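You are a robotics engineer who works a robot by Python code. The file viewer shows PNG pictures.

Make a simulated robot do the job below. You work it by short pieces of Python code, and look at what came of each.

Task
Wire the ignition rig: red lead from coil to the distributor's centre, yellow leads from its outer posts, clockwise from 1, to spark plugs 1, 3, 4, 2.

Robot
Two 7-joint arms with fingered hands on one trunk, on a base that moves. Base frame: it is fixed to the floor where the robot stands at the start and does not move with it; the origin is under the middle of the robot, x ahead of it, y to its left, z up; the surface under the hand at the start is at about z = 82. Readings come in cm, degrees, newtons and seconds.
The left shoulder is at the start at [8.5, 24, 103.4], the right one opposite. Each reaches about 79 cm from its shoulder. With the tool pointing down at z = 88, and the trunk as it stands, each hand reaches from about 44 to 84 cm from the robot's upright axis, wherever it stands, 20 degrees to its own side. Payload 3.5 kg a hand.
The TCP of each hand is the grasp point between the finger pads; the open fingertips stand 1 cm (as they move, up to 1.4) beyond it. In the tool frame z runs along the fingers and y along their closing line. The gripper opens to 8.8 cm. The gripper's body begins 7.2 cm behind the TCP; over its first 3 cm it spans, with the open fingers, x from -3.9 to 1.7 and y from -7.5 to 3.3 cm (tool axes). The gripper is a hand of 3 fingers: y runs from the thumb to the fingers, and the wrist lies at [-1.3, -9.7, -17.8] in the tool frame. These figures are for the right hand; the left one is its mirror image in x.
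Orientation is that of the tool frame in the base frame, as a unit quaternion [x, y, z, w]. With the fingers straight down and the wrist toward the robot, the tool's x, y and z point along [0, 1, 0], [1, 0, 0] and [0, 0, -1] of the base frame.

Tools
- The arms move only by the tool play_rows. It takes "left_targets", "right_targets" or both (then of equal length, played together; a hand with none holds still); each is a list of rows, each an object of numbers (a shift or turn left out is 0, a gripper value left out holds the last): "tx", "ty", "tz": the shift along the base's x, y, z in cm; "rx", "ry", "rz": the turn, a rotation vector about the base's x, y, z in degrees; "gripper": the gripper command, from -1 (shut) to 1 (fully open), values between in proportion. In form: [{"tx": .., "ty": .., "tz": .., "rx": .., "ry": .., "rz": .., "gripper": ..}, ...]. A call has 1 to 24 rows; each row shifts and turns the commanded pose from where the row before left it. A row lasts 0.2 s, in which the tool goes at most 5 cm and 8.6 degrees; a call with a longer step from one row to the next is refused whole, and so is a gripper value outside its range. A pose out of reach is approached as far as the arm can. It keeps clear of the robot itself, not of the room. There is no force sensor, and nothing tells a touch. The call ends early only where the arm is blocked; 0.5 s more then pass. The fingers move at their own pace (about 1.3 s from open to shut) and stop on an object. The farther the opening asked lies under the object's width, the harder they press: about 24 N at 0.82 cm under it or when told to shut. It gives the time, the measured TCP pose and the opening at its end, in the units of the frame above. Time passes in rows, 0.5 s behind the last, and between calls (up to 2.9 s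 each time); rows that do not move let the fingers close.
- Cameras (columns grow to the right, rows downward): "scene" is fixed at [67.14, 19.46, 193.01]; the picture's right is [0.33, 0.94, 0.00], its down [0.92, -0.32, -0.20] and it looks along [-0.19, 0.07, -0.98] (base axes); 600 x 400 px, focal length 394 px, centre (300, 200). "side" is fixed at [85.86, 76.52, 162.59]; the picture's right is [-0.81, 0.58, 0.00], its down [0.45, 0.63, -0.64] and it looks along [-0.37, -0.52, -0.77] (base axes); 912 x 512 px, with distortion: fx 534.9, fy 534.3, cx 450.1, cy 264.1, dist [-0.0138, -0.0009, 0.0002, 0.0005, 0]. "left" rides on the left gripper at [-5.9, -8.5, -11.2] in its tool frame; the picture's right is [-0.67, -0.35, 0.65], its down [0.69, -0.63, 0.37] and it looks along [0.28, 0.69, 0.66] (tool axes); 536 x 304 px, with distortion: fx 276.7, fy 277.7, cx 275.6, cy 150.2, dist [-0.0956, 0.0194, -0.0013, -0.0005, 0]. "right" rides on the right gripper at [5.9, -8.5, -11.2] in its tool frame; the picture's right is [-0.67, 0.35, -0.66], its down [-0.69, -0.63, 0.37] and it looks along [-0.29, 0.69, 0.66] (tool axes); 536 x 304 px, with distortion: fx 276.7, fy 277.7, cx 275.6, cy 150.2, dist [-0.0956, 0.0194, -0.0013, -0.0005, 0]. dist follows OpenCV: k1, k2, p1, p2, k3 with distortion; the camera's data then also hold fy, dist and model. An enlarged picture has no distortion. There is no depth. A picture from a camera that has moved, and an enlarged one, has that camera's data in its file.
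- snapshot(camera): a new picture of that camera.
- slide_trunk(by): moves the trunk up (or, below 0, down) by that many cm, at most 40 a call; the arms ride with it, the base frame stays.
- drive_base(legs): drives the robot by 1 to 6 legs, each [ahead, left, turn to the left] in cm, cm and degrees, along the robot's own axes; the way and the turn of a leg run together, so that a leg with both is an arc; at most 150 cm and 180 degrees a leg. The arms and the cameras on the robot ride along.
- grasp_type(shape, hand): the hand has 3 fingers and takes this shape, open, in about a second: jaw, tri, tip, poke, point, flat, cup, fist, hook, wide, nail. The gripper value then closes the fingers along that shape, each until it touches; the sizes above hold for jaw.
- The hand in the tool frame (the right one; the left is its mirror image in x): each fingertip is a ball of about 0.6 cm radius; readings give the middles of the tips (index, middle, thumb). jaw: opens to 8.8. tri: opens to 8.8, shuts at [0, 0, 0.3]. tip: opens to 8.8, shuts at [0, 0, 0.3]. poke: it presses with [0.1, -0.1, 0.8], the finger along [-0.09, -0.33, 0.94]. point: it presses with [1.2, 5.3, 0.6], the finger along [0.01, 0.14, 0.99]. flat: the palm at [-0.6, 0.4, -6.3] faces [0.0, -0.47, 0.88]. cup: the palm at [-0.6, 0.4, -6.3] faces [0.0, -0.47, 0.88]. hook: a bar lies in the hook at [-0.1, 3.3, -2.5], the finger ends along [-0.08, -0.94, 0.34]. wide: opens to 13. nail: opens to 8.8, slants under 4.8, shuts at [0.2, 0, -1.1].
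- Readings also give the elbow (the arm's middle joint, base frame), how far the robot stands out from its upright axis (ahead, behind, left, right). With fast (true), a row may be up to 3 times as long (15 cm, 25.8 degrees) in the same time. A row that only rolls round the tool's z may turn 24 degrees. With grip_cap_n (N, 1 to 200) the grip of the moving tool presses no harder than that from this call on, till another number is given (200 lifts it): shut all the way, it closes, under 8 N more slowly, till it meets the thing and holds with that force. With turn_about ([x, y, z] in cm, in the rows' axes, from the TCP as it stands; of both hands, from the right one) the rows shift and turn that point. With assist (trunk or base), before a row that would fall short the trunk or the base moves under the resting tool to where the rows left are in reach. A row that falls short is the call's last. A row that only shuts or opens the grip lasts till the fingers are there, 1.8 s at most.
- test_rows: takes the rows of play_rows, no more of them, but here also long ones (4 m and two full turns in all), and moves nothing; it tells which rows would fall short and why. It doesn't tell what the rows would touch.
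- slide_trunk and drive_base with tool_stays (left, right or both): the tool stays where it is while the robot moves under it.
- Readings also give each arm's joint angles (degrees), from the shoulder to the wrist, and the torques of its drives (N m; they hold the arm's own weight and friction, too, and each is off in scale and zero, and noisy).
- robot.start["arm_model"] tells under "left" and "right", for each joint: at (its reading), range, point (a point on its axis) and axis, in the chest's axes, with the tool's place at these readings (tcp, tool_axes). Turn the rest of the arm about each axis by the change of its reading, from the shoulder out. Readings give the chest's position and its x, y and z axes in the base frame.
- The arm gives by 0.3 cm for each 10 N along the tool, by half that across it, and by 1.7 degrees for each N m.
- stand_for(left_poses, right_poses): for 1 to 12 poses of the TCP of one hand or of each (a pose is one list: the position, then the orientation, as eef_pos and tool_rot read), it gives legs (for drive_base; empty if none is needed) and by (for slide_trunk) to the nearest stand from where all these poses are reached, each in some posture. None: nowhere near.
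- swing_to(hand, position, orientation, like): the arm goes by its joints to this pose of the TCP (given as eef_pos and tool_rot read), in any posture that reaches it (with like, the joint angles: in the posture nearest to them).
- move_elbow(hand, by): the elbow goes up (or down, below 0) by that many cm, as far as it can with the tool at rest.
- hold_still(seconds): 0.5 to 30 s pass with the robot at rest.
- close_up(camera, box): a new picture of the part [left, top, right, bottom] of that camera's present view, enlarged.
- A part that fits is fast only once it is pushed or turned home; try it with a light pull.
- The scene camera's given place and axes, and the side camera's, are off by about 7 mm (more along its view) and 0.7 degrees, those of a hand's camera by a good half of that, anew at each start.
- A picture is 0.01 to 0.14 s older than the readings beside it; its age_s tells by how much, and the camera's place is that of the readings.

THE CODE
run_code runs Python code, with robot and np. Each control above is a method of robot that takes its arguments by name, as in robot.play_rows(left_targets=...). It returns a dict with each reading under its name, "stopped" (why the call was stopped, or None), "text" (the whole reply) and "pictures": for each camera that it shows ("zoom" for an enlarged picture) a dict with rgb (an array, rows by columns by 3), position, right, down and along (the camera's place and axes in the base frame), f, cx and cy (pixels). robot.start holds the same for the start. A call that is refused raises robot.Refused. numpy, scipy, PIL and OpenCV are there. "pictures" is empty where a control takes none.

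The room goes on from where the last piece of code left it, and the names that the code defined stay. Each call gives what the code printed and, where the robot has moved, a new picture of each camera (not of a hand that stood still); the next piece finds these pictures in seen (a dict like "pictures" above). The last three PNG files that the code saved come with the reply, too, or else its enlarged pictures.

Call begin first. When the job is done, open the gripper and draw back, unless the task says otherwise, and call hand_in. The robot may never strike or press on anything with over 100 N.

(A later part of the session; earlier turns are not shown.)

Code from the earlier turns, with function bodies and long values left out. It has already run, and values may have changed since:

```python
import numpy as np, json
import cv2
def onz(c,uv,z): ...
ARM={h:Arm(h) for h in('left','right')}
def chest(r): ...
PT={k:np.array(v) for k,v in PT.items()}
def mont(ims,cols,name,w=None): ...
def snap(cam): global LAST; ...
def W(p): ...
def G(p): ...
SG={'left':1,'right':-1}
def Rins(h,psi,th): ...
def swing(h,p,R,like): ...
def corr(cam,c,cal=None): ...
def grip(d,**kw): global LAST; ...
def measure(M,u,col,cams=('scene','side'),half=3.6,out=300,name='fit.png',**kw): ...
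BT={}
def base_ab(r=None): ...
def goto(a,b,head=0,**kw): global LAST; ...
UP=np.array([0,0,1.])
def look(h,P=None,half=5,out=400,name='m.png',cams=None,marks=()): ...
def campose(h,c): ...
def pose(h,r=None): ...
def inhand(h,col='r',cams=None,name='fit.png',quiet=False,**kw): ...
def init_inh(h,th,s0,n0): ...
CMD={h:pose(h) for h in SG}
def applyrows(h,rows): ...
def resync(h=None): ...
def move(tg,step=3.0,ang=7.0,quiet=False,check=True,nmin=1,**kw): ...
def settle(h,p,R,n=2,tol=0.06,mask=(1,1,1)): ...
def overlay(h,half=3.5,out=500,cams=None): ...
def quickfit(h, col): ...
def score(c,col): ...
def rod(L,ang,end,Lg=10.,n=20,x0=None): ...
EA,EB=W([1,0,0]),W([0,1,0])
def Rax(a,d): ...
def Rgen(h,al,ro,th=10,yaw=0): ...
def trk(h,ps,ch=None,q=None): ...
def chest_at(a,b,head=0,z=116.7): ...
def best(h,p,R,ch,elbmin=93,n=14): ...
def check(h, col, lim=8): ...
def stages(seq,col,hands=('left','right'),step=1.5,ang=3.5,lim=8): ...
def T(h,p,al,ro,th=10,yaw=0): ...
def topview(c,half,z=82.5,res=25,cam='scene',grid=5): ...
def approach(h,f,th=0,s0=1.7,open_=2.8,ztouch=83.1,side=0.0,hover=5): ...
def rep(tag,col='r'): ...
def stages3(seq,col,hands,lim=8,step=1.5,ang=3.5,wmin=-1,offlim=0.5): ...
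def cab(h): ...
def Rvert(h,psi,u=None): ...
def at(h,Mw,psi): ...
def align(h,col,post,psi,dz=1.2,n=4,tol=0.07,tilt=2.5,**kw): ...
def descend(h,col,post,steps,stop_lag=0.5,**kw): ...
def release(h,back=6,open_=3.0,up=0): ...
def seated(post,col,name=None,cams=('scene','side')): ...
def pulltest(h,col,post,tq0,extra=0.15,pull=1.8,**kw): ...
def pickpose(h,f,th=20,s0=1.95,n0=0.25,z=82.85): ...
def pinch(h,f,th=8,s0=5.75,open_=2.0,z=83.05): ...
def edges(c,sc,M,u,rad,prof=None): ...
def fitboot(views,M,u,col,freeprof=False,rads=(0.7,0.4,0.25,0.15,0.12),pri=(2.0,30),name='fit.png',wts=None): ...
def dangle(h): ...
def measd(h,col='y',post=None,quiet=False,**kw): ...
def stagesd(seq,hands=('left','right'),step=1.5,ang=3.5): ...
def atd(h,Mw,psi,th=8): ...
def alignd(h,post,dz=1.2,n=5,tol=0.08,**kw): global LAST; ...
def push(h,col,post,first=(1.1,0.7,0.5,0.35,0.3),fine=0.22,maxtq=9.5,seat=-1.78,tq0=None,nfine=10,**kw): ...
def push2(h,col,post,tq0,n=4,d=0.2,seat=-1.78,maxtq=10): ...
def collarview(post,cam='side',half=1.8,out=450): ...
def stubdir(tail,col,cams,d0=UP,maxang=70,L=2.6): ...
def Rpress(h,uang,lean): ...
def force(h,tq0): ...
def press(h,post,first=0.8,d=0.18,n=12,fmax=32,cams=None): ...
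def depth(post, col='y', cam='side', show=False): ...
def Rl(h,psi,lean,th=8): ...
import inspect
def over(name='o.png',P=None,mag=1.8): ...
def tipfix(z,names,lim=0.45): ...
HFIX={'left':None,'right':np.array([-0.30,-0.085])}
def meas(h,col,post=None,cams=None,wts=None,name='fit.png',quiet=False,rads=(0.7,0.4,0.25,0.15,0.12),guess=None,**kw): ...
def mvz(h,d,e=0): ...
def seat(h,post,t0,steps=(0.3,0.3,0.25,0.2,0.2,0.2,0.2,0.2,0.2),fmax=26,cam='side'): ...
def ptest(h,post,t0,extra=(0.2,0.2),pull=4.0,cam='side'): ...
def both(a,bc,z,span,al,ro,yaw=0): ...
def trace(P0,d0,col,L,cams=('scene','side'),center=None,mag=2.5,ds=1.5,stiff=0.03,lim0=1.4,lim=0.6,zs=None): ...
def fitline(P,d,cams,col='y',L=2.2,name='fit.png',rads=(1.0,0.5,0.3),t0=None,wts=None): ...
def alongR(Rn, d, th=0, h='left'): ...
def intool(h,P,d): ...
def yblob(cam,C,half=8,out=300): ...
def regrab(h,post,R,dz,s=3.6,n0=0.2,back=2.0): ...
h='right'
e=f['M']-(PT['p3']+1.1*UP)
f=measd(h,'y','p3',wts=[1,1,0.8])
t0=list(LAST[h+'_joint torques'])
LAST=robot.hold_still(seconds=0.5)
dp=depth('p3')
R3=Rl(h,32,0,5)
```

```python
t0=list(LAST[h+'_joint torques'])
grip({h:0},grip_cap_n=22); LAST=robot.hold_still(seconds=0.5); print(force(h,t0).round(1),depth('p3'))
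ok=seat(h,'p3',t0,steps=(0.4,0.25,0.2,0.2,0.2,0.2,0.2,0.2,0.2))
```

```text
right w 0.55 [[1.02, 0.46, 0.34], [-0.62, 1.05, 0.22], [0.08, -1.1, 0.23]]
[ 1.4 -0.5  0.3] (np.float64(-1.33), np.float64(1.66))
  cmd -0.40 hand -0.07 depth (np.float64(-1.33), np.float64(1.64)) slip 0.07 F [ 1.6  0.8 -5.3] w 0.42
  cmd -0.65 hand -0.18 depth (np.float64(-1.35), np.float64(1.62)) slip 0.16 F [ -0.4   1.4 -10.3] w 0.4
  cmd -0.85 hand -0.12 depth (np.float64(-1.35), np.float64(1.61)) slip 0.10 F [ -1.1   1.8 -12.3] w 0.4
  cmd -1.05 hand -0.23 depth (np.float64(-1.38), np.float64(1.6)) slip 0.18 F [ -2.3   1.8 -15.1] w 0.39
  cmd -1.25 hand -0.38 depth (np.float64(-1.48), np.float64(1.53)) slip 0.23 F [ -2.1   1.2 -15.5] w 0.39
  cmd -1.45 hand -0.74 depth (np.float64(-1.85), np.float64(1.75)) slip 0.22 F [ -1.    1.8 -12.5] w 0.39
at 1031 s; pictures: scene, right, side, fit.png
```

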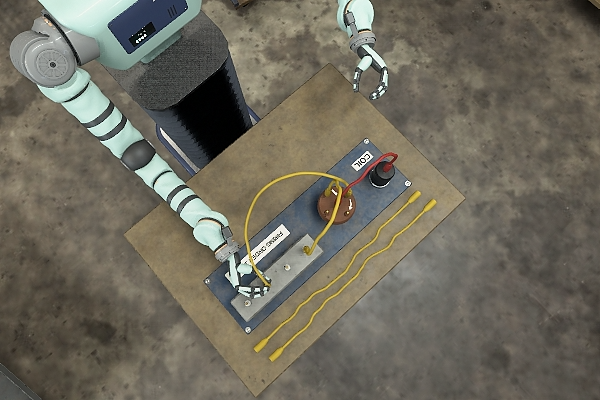

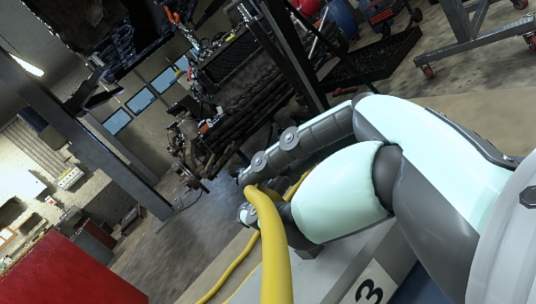

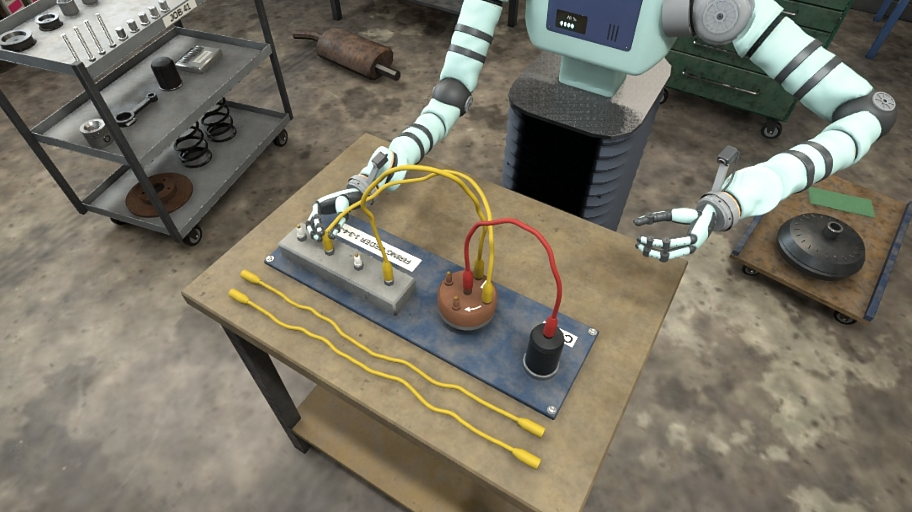

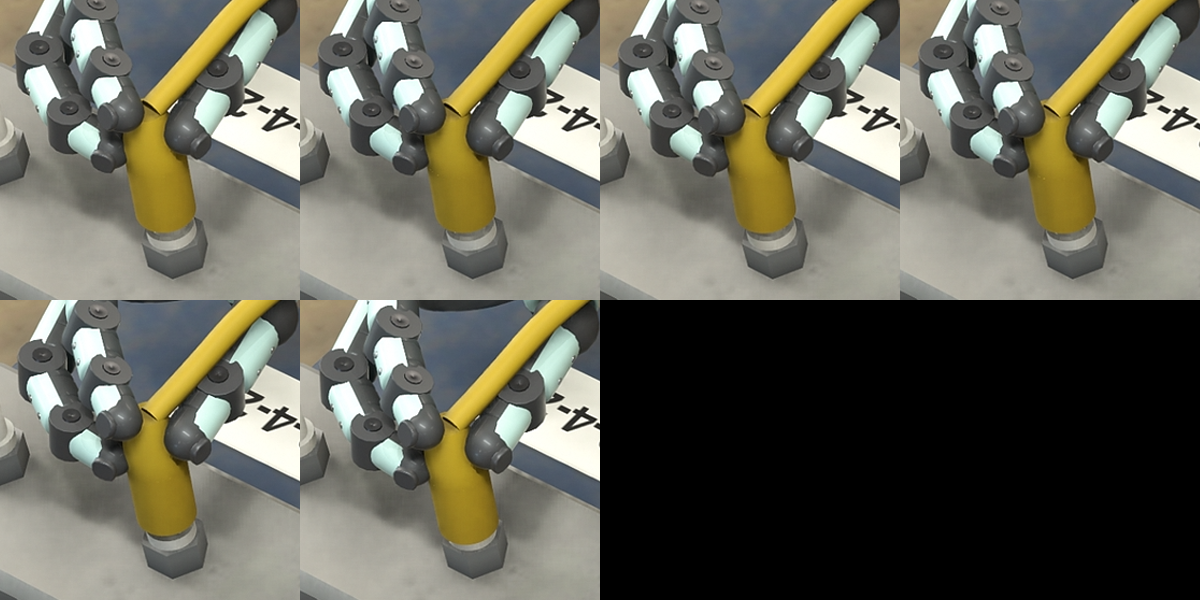

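```python
print(ptest(h,'p3',t0,extra=(0.2,),pull=3.5))
mvz(h,-0.2); grip({h:2.6},grip_cap_n=10)
zt=CMD[h][1][:,2].copy(); zt[2]=0; zt/=np.linalg.norm(zt)
move({h:(CMD[h][0]-2.5*zt+0.3*UP,CMD[h][1])},step=0.6,quiet=True)
move({h:(CMD[h][0]+W([-4,-5,0]),CMD[h][1])},step=1.0,quiet=True)
move({h:(CMD[h][0]+W([-4,-7,2]),CMD[h][1])},step=1.5,quiet=True)
LAST=robot.hold_still(seconds=2)
print([(k,depth(k)) for k in('A','B','p1','p3')]); over(P=W([58,0,95]),mag=1.8)
```

```text
extra (np.float64(-1.85), np.float64(1.76)) [ -3.3   2.3 -16. ]
  pull [ 3.4 -0.3  3.7] steps 4 depth (np.float64(-1.85), np.float64(1.76))
True
right w 2.66 [[0.7, 1.94, 0.27], [-0.81, 1.89, 0.3], [0.02, -2.01, 0.26]]
[('A', (np.float64(-1.9), np.float64(1.14))), ('B', (np.float64(-1.93), np.float64(1.32))), ('p1', (np.float64(-1.85), np.float64(1.79))), ('p3', (np.float64(-1.85), np.float64(1.74)))]
(400, 600, 3) (514, 912, 3)
at 1044 s; pictures: scene, right, side, o.png
```

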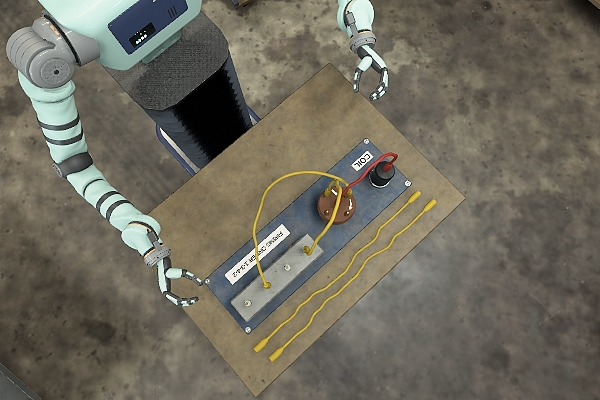

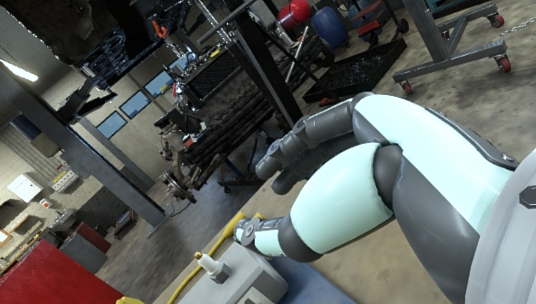

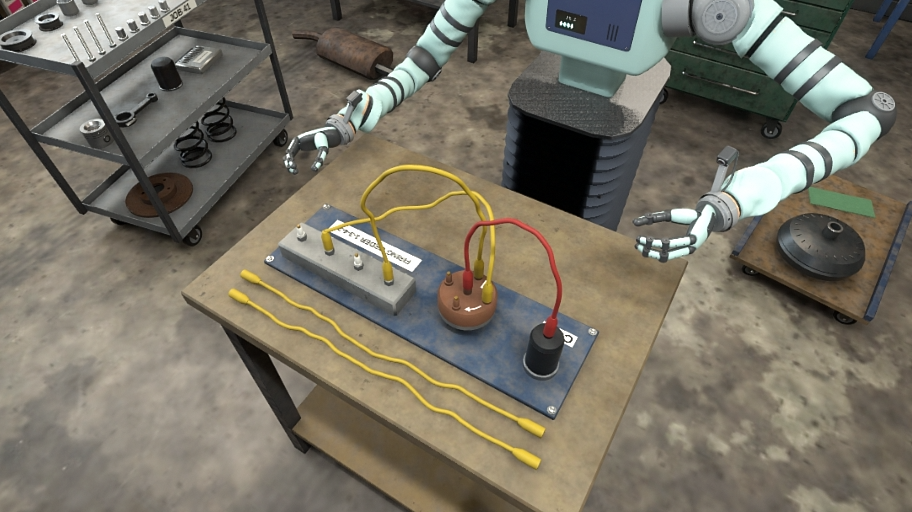

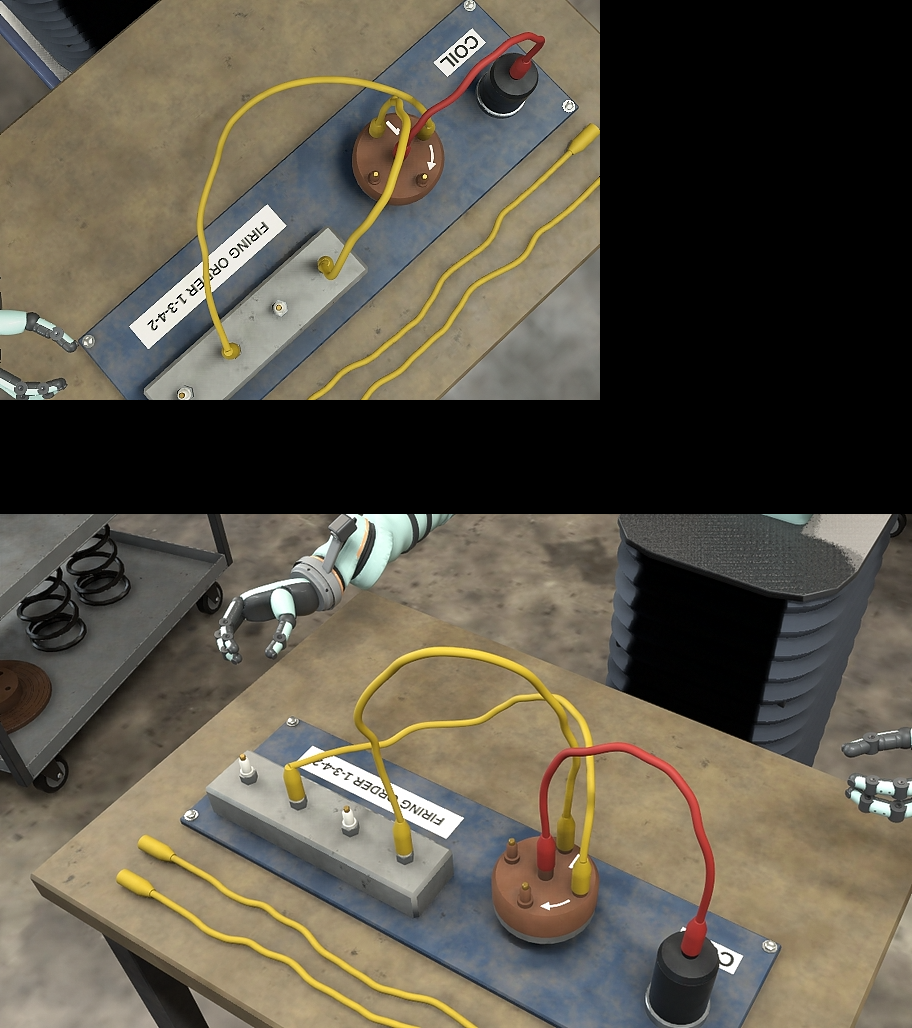

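```python
print([k for k in LAST.keys()]); print(LAST['text'][-900:])
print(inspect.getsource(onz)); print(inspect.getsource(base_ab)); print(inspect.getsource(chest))
sc=corr('scene',snap('scene')); sd=corr('side',snap('side'))
for uv in[(0,0),(300,0),(600,0),(600,200),(600,400),(300,400),(0,400),(40,400),(0,365),(240,5),(590,10)]: print('scene',uv,G(onz(sc,uv,0)).round(0))
for uv in[(745,275),(845,322),(800,175),(912,512),(456,512),(0,512),(0,300),(190,243),(283,143),(770,135),(665,100)]: print('side',uv,G(onz(sd,uv,0)).round(0))
```

```text
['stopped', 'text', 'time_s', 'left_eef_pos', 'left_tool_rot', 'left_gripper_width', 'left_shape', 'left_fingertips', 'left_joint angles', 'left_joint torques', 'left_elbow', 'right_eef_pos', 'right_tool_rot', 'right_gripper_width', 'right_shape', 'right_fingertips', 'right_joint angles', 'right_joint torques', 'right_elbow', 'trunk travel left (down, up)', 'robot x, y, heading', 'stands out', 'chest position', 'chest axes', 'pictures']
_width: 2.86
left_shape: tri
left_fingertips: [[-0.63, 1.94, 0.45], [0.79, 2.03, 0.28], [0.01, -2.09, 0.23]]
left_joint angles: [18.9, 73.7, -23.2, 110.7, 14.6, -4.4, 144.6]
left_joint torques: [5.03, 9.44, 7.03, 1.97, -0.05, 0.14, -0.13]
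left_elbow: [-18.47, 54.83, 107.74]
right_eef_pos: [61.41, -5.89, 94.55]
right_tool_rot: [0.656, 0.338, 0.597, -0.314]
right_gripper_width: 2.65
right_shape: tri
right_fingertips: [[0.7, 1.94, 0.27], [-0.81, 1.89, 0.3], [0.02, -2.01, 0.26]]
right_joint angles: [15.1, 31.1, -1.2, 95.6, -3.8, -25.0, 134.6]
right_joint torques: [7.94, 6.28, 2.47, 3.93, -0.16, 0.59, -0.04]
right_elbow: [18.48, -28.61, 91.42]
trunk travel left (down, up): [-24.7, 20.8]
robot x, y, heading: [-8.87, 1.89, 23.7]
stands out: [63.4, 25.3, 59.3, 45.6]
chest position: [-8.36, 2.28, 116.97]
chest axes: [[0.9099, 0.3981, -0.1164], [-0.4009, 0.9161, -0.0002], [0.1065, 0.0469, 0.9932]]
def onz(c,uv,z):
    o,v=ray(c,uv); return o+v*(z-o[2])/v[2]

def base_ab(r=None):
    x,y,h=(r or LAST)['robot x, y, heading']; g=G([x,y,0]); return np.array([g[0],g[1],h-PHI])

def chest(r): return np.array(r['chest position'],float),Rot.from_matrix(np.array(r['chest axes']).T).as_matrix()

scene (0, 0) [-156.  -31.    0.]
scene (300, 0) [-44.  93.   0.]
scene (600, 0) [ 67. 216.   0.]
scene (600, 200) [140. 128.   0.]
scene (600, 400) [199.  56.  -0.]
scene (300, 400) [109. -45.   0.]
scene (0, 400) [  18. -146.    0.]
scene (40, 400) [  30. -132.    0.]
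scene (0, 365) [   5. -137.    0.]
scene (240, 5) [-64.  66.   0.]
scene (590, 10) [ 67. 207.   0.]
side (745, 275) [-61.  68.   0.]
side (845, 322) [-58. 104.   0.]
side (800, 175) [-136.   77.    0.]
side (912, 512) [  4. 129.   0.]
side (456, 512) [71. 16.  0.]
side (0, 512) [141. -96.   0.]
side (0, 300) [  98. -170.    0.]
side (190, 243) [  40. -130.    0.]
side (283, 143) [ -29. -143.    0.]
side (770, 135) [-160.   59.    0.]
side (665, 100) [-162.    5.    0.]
at 1044 s; pictures: none, as the robot has not moved
```

```python
tg={'left':T('left',(36,27,112),45,12,8),'right':T('right',(36,-17,112),45,12,8)}
trk('left',[tg['left']]); trk('right',[(W([48,-27,104]),CMD['right'][1]),tg['right']])
move({'right':(W([48,-27,104]),CMD['right'][1])},quiet=True)
move(tg); print(LAST['stands out'])
cl=corr('left',snap('left')); cr=corr('right',snap('right'))
mont([cv2.resize(cl['rgb'],None,fx=2,fy=2,interpolation=cv2.INTER_CUBIC),cv2.resize(cr['rgb'],None,fx=2,fy=2,interpolation=cv2.INTER_CUBIC)],1,'o.png')
```

```text
[ 36.  27. 112.] [ 70. 105. -55. 138.  78. -40. 103.] step 15 marg 5 elb [  3.  58. 126.] wr [ 23.  37. 124.]
   [ 48. -27. 104.] [ 10.  37.   2. 121.  12. -49. 137.] step 7 marg 22 elb [  3. -36.  93.] wr [ 28. -28. 104.]
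   [ 36. -17. 112.] [ 21. 104.  -3. 137.  83. -43. 100.] step 9 marg 7 elb [  3. -48. 124.] wr [ 23. -27. 124.]
left at [ 36.06  27.17 112.39] err [0.06 0.17 0.39] rot 0.3 w 2.86 q [ 68. 106. -52. 138.  81. -41. 102.] elb [  3.  58. 126.]
right at [ 35.88 -17.12 112.29] err [-0.12 -0.12  0.29] rot 0.5 w 2.65 q [  4. 109.  12. 136.  82. -38. 101.] elb [  2. -47. 127.]
[48.3, 25.3, 59.6, 59.8]
at 1047 s; pictures: scene, right, left, side, o.png
```

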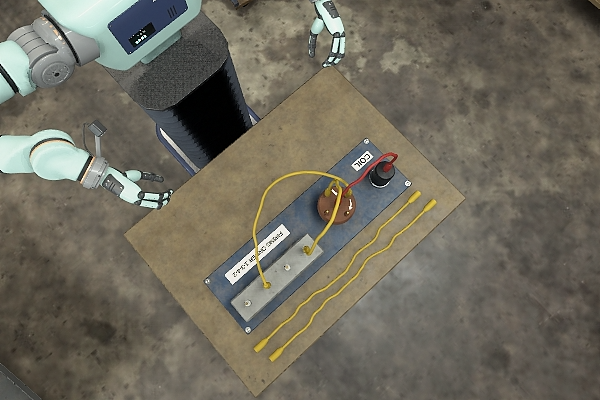

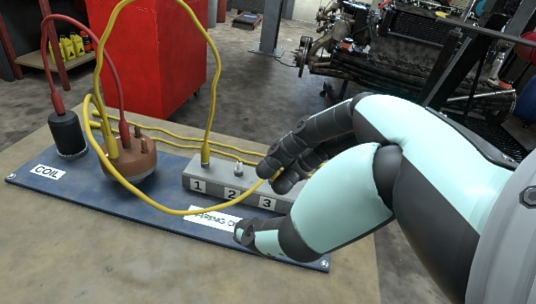

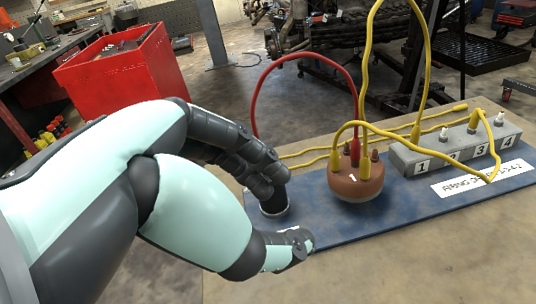

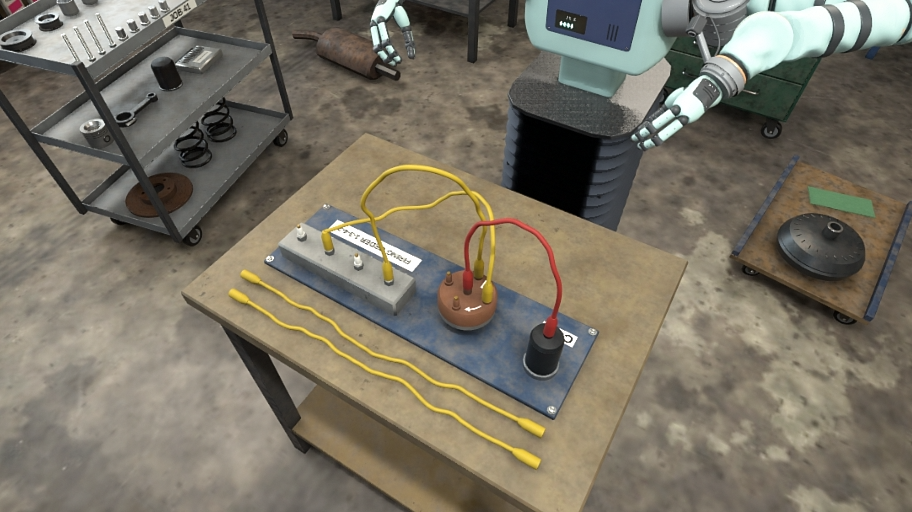

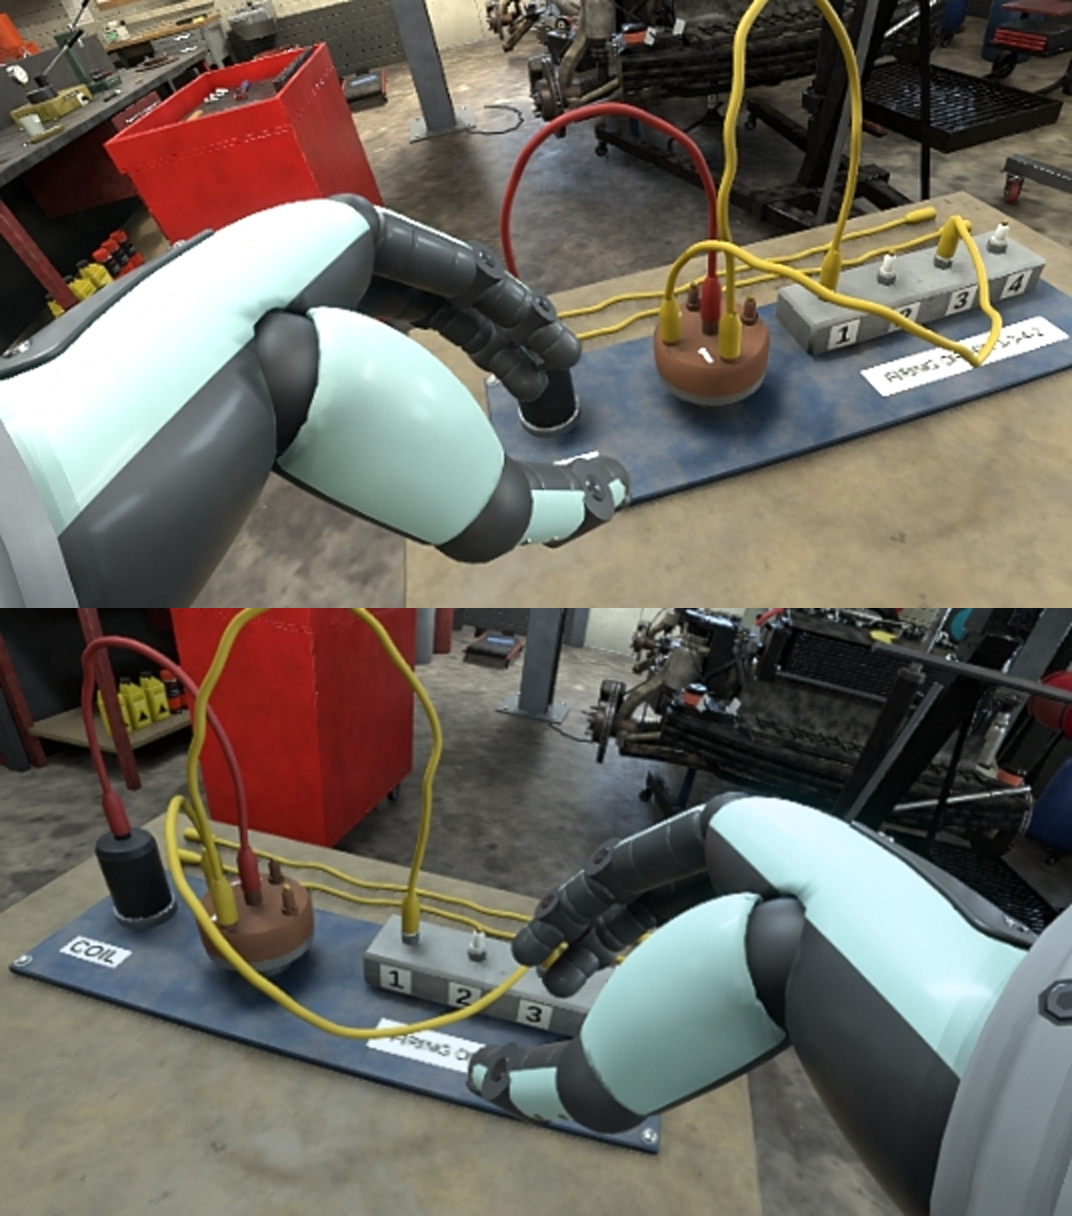

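```python
for n,uv,z in[('cab corner',(164,120),9),('cab left',(104,103),9),('cab back',(206,81),9),('wheel',(197,96),0),('wb leg',(66,89),0),('wb leg2',(20,79),0),('lift',(265,55),0),('eng wheel',(322,95),0)]: print(n,G(onz(cr,uv,z)).round(0))
for n,uv,z in[('eng wheel',(300,77),0),('crane',(395,115),5),('crane2',(455,107),5),('crane3',(350,100),5),('tray',(465,76),0),('caster',(505,101),0),('lift',(220,69),0)]: print(n,G(onz(cl,uv,z)).round(0))
print(G(onz(cl,(53,72),95)),G(onz(cl,(140,44),95)),G(onz(cl,(162,22),95)))
```

```text
cab corner [187.  79.   9.]
cab left [191. 133.   9.]
cab back [268.  79.   9.]
wheel [250.  81.   0.]
wb leg [211. 190.   0.]
wb leg2 [210. 240.   0.]
lift [411.  49.  -0.]
eng wheel [317. -37.   0.]
eng wheel [320. -38.   0.]
crane [194. -82.   5.]
crane2 [ 185. -129.    5.]
crane3 [233. -61.   5.]
tray [ 236. -183.    0.]
caster [ 183. -176.    0.]
lift [412.  52.   0.]
[177.42 120.44  95.  ] [190.05  76.38  95.  ] [255.02  74.13  95.  ]
at 1047 s; pictures: none, as the robot has not moved
```

```python
goto(-10,108,1); goto(58,112,1); resync()
```

```text
base [ -8.56 108.33  -0.25] stopped None
base [ 58.46 111.58  -1.05] stopped None
at 1057 s; pictures: scene, right, left, side
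```

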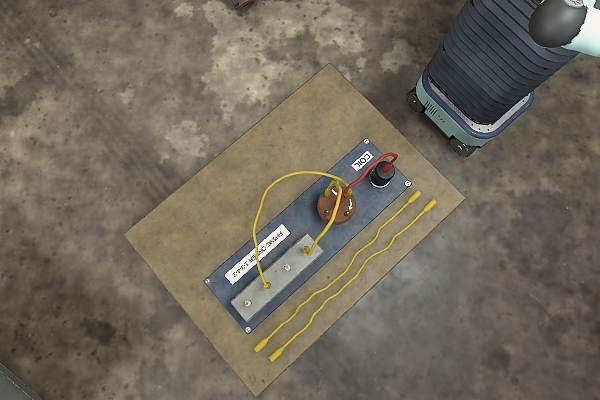

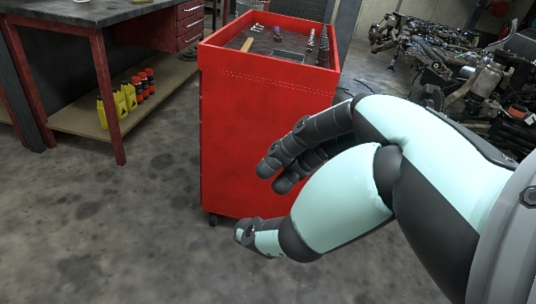

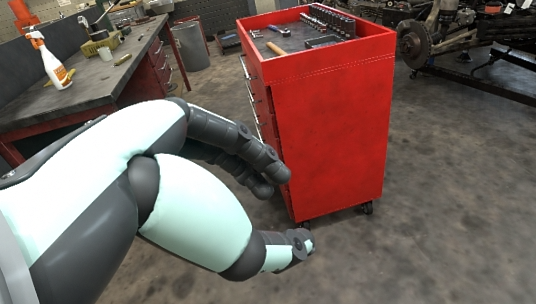

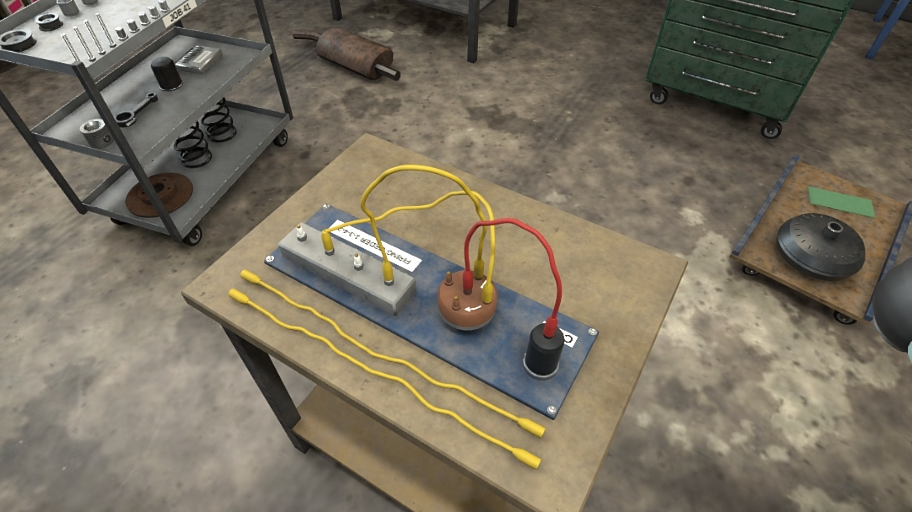

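```python
cl=corr('left',snap('left')); print(G(onz(cl,(298,222),9)).round(0),G(onz(cl,(382,198),9)).round(0))
LAST=robot.drive_base(legs=[[0,0,-90.],[0,0,-89.]]); print(base_ab(),LAST['stopped'])
goto(128,108,180); resync()
```

```text
[183. 119.   9.] [182.  72.   9.]
[  58.13  111.24 -179.25] None
base [ 127.79  108.22 -179.25] stopped None
at 1068 s; pictures: scene, right, left, side
```

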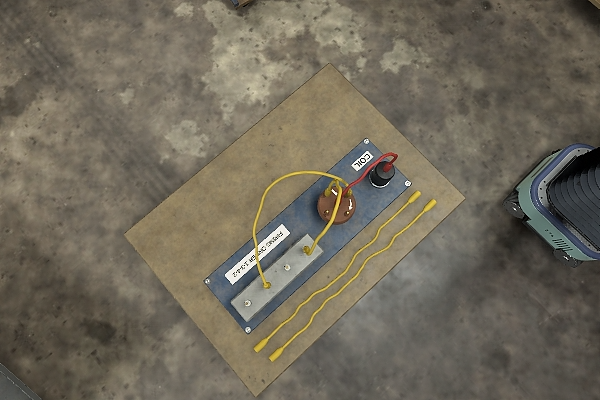

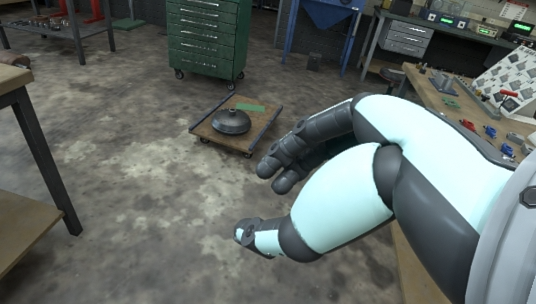

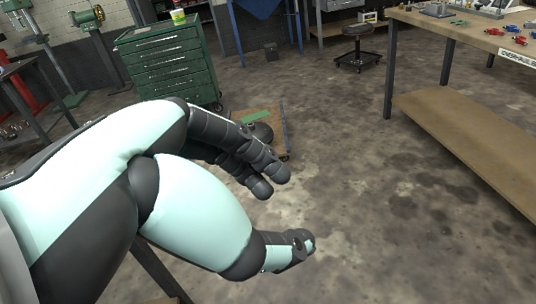

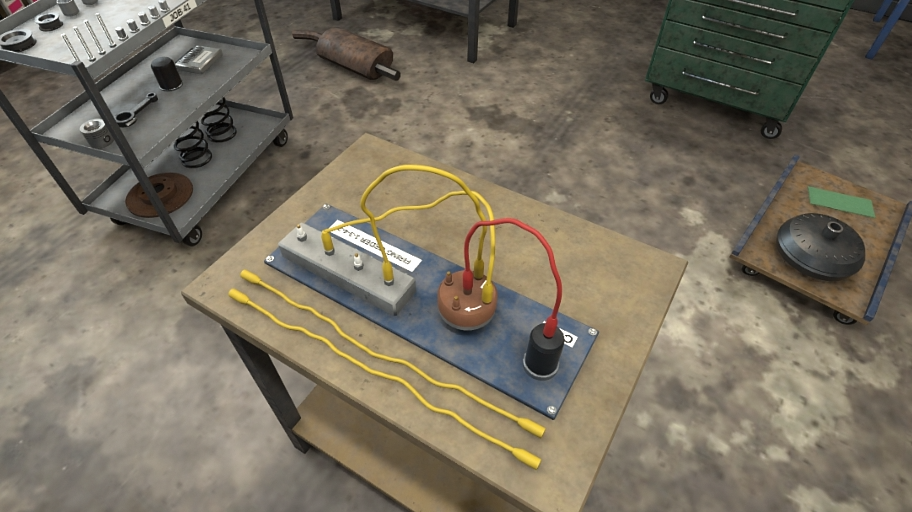

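```python
goto(131,0,180); resync()
ims=[]
for hh in SG:
    p,R=pose(hh); tips=[p+R@np.array(t) for t in LAST[hh+'_fingertips']]; print(hh,G(p))
    ims+=look(hh,p,half=5,out=400,name=None,cams=('scene','side'),marks=tips)
mont(ims,4,'m.png')
```

```text
base [ 129.84    0.46 -180.55] stopped None
left [ 86.05 -20.36 112.41]
right [ 87.12  23.92 112.36]
at 1074 s; pictures: scene, right, left, side, m.png
```

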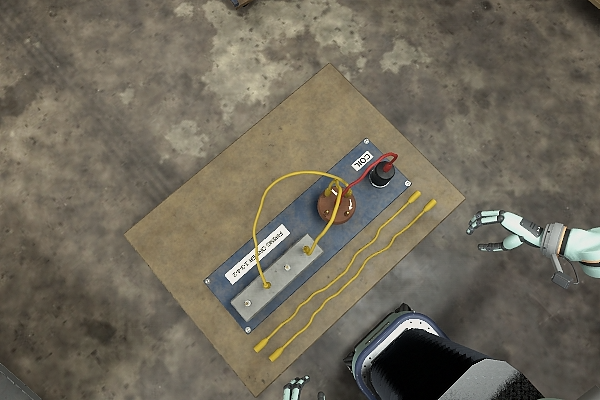

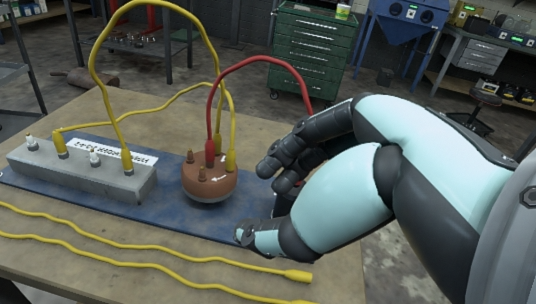

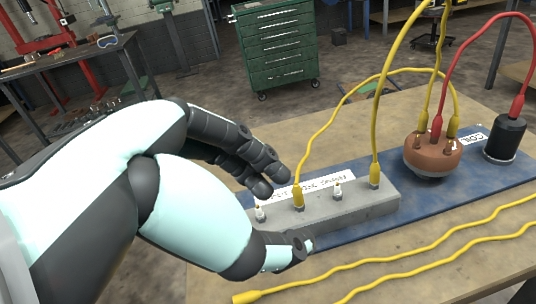

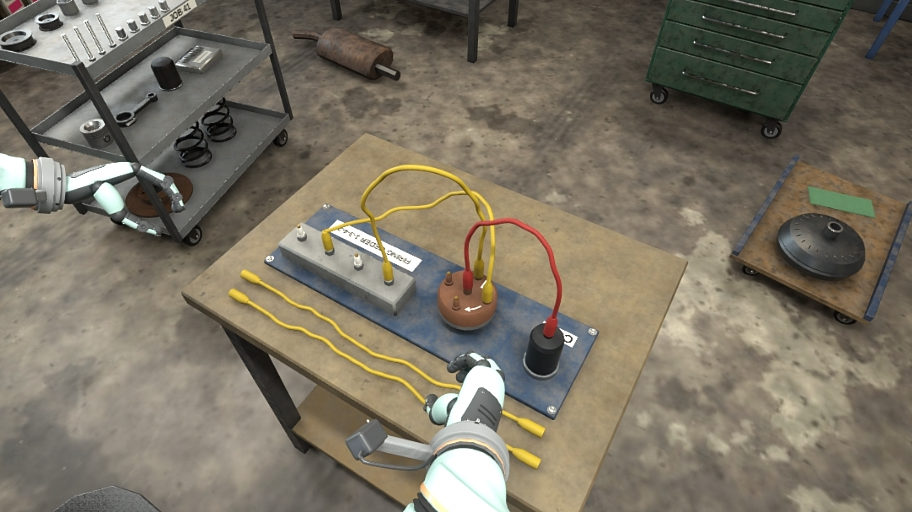

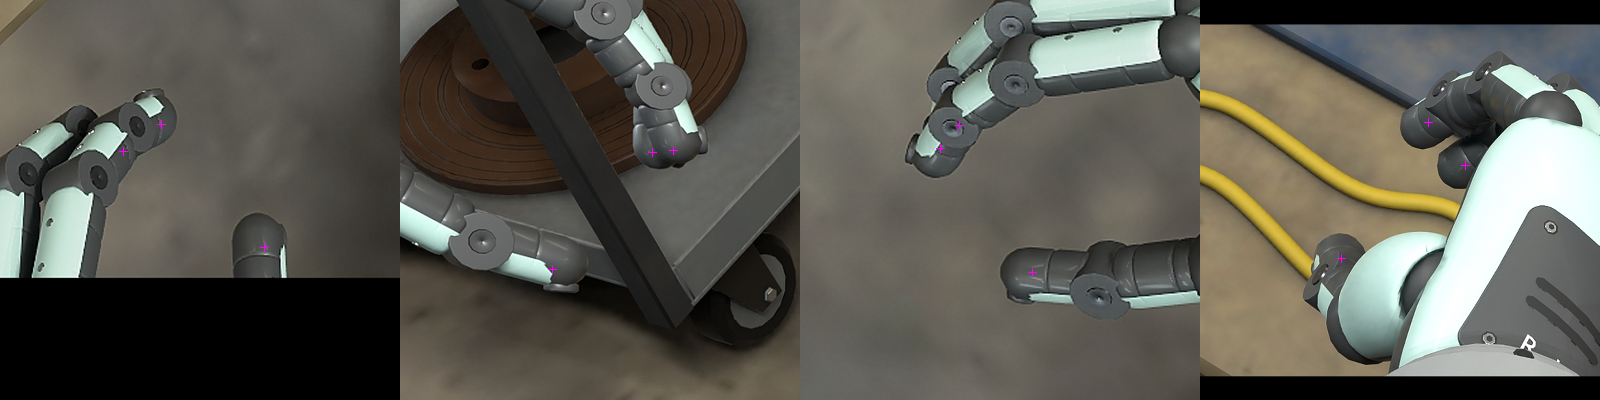

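```python
fR=measure(BT['Y3L']['M'],BT['Y3L']['u'],'y',name=None); fL=measure(BT['Y3R']['M'],BT['Y3R']['u'],'y',name=None)
for f in(fL,fR): print(G(f['M']),G(f['u']),f['st'])
mont(fL['ims']+fR['ims'],4,'fit.png')
def TF(h,p,al,ro,th=8): return T(h,p,al,ro,th,180)
def RlF(h,psi,lean,th=8): return Rax(EB,lean)@Rins(h,psi,th)
pR,RR=pickpose('right',fR,th=8,s0=5.75,n0=0); pL,RL=pickpose('left',fL,th=8,s0=5.75,n0=0)
SF=[both(78,1,96,48.5,0,0,180),both(79,0,102,45.5,30,5,180),both(79,-1,105,38.5,60,20,180),
    {'right':(W([76,13,104]),RlF('right',228,8)),'left':(W([78,-18,105]),RlF('left',128,10))}]
RD=RlF('right',195,8); pD=PT['D']+5.4*UP-RD@np.array([-1.4,-0.3,0.5]); R2=RlF('left',160,5); p2=PT['p2']+5.4*UP-R2@np.array([1.4,-0.3,0.5])
trk('right',[(pR+12*UP,RR),(pR,RR)]+[s['right'] for s in SF]+[(pD+W([6,2,2]),RlF('right',205,10)),(pD,RD),(pD-5*UP,RD)])
trk('left',[(pL+12*UP,RL),(pL,RL)]+[s['left'] for s in SF]+[(p2+W([6,-3,3]),RlF('left',145,10)),(p2,R2),(p2-5*UP,R2)])
```

```text
[ 74.83 -29.57  82.84] [ 0.01 -1.   -0.01] [(106, 106), (96, 96)]
[73.64 32.76 82.86] [-0.02  1.    0.01] [(101, 102), (104, 105)]
  FAIL to [73.73 27.01 94.85]
   [ 75. -24.  95.] [ 73.  67. -69. 108.  73. -84.  88.] step 7 marg 5 elb [102. -45. 117.] wr [ 84. -22. 113.]
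   [ 75. -24.  83.] [ 62.  59. -73.  99.  55. -73.  89.] step 4 marg 36 elb [102. -43. 110.] wr [ 84. -22. 101.]
   [ 78. -23.  96.] [ 73.  71. -68. 116.  75. -88.  93.] step 4 marg 27 elb [103. -46. 117.] wr [ 88. -22. 114.]
   [ 79. -23. 102.] [ 63.  86. -56. 121.  78. -54.  87.] step 7 marg 23 elb [111. -50. 120.] wr [ 90. -30. 117.]
   [ 79. -20. 105.] [ 38.  85. -38. 127.  39. -34. 127.] step 9 marg 16 elb [114. -52. 116.] wr [ 94. -31. 113.]
   [ 78. -18. 105.] [ 13.  42. -16. 127.  -3. -37. 145.] step 8 marg 15 elb [118. -43.  94.] wr [ 97. -26. 103.]
   [ 71. -12. 100.] [ 20.   9. -17. 107. -32. -42. 145.] step 9 marg 17 elb [115. -26.  88.] wr [ 91. -15.  98.]
   [65. -9. 97.] [ 31.  -9. -10.  85. -56. -49. 159.] step 8 marg 12 elb [111. -16.  90.] wr [85. -6. 97.]
   [65. -9. 92.] [ 29. -13.  -4.  77. -74. -40. 169.] step 12 marg 3 elb [112. -15.  90.] wr [85. -6. 92.]
at 1074 s; pictures: fit.png
```

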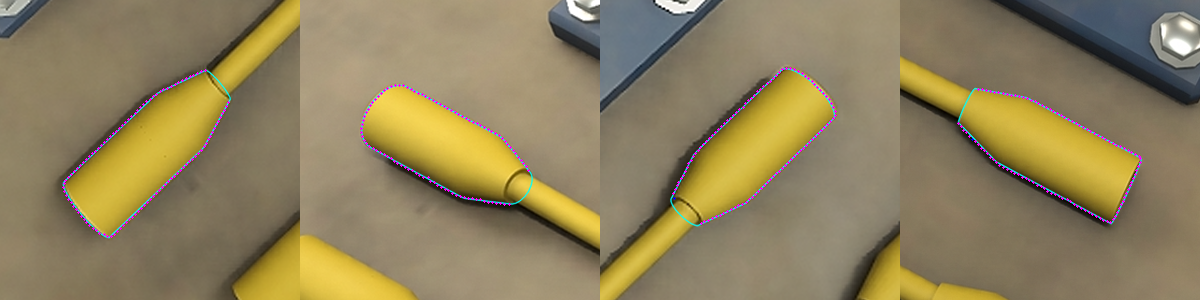

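```python
grip({'left':2.0,'right':2.0},grip_cap_n=10)
move({'right':TF('right',(79,26,104),40,10),'left':TF('left',(79,-23,104),40,10)})
move({'right':(pR+8*UP+W([1,0,0]),RR),'left':(pL+8*UP+W([1,0,0]),RL)})
trk('right',[(pR,RR)]+[s['right'] for s in SF]+[(pD+W([6,2,2]),RlF('right',205,10)),(pD,RD),(pD-5*UP,RD)])
```

```text
left w 2.14 [[-0.75, 1.51, 0.25], [0.85, 1.48, 0.26], [0.04, -1.52, 0.16]]
right w 2.22 [[0.71, 1.6, 0.32], [-0.85, 1.6, 0.3], [-0.03, -1.68, 0.17]]
right at [ 79.01  25.73 103.98] err [ 0.01 -0.27 -0.02] rot 0.2 w 2.22 q [-46. 133.  38. 114.  44. -10. 120.] elb [113.  47. 132.]
left at [ 78.88 -23.08 104.07] err [-0.12 -0.08  0.07] rot 0.2 w 2.01 q [ 62.  92. -57. 123.  71. -39.  93.] elb [113. -51. 121.]
TEST: right hand would fall short: row 5, 6 (row 5: joint 1, 2 at its end (1 is at the shoulder); short by 2.5 cm and 7.0 degrees; another posture of the arm reaches the last pose; with assist the robot looks for a place from which the rows are in reach)
left fingertips at the last pose, as now bent (base frame): [[77.4, 7.3, 90.4], [78.0, 5.9, 90.7], [80.7, 7.9, 90.7]]
right fingertips at the last pose, as now bent (base frame): [[57.4, 52.5, 90.3], [56.8, 53.9, 90.5], [60.2, 54.5, 90.5]]
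Traceback (most recent call last):
  File "code155", line 3, in <module>
    move({'right':(pR+8*UP+W([1,0,0]),RR),'left':(pL+8*UP+W([1,0,0]),RL)})
    ~~~~^^^^^^^^^^^^^^^^^^^^^^^^^^^^^^^^^^^^^^^^^^^^^^^^^^^^^^^^^^^^^^^^^^
  File "code27", line 16, in move
    if 'every row is in reach' not in t['text']: print('TEST:',t['text']); raise RuntimeError('not in reach')
                                                                           ^^^^^^^^^^^^^^^^^^^^^^^^^^^^^^^^^^
RuntimeError: not in reach
at 1077 s; pictures: scene, right, left, side
```

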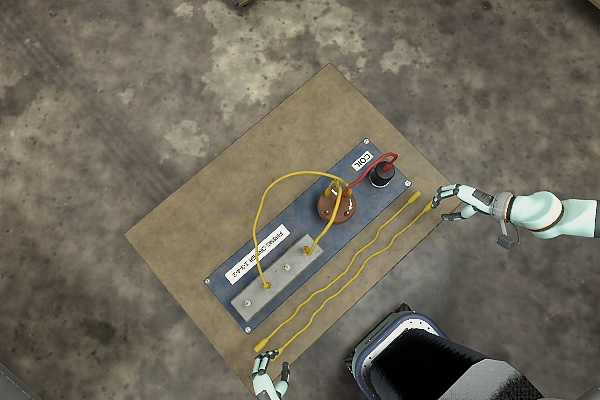

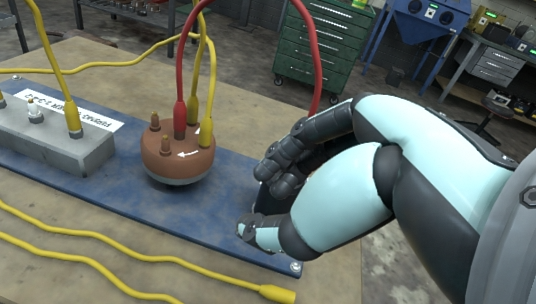

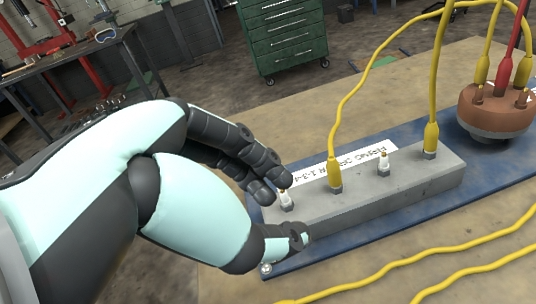

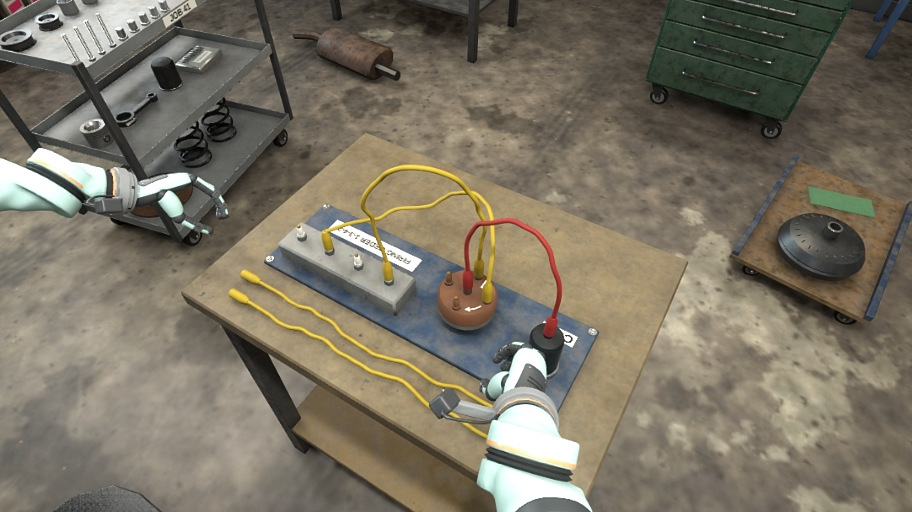

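```python
LAST=robot.move_elbow(hand='right',by=-17); print(LAST['stopped'],LAST['right_joint angles'],G(LAST['right_elbow']),G(pose('right')[0])); resync('right')
trk('right',[(pR+8*UP,RR),(pR,RR)]+[s['right'] for s in SF]+[(pD+W([6,2,2]),RlF('right',205,10)),(pD,RD),(pD-5*UP,RD)])
```

```text
None [-65.9, 127.9, 61.1, 113.0, 66.1, -18.5, 95.4] [113.91  49.2  128.76] [ 78.89  25.66 103.95]
  FAIL to [73.73 27.01 90.85]
at 1078 s; pictures: scene, side
```

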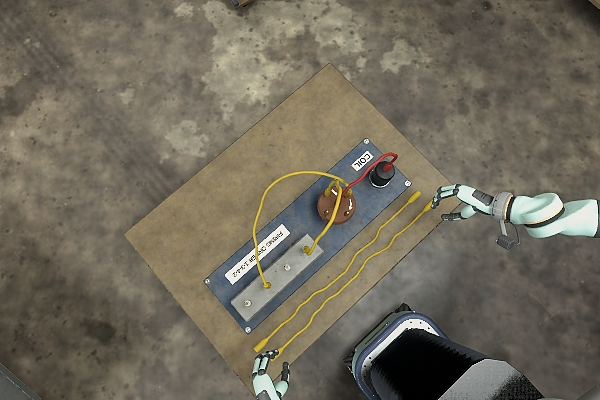

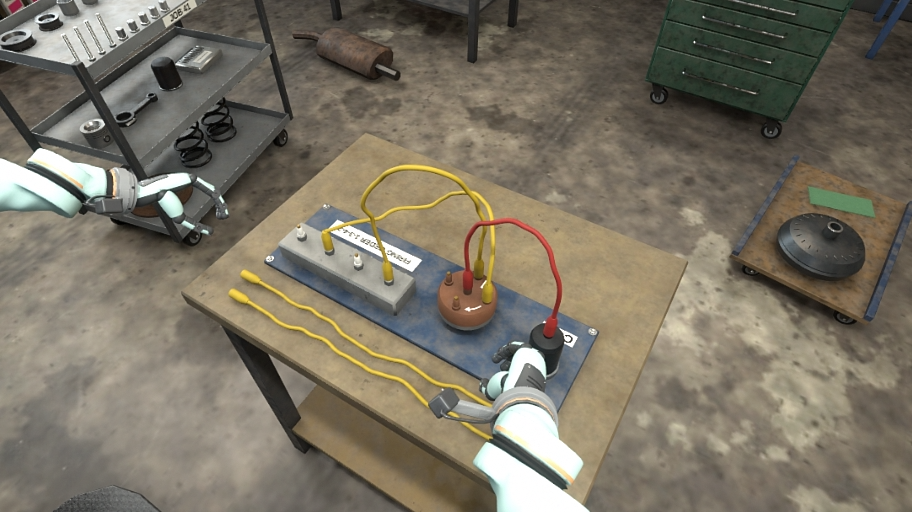

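```python
goto(145,1,180); resync()
p,R=pose('right'); p=p+4*UP; q0=np.array(LAST['right_joint angles']); q1,e=ARM['right'].ik(p,R,chest(LAST),[50,80,-45,118,75,-45,88]); print(q1.round(0),e)
for s in np.linspace(0,1,6): print(G(ARM['right'].fk(q0+(q1-q0)*s,chest(LAST))[0]).round(0))
LAST=swing('right',p,R,q1); resync()
```

```text
base [ 144.68    0.86 -180.65] stopped None
[ 55.  90. -42. 120.  85. -47.  83.] 0.014898267950226198
[ 94.  26. 104.]
[ 94.  34. 108.]
[ 94.  38. 110.]
[ 94.  38. 109.]
[ 94.  34. 108.]
[ 94.  26. 108.]
ik [ 55.  90. -42. 120.  85. -47.  83.] 0.01
t 1083.7 stopped None base [133.07, 56.73, -157.9] chest [132.64, 56.63, 117.17]
  right [76.18, 60.35, 107.84] [0.777, -0.56, 0.186, 0.218] w 2.22 q [53.0, 89.5, -39.9, 119.6, 85.5, -47.7, 82.4] elb [98.05, 98.97, 119.94]
at 1084 s; pictures: scene, right, left, side
```

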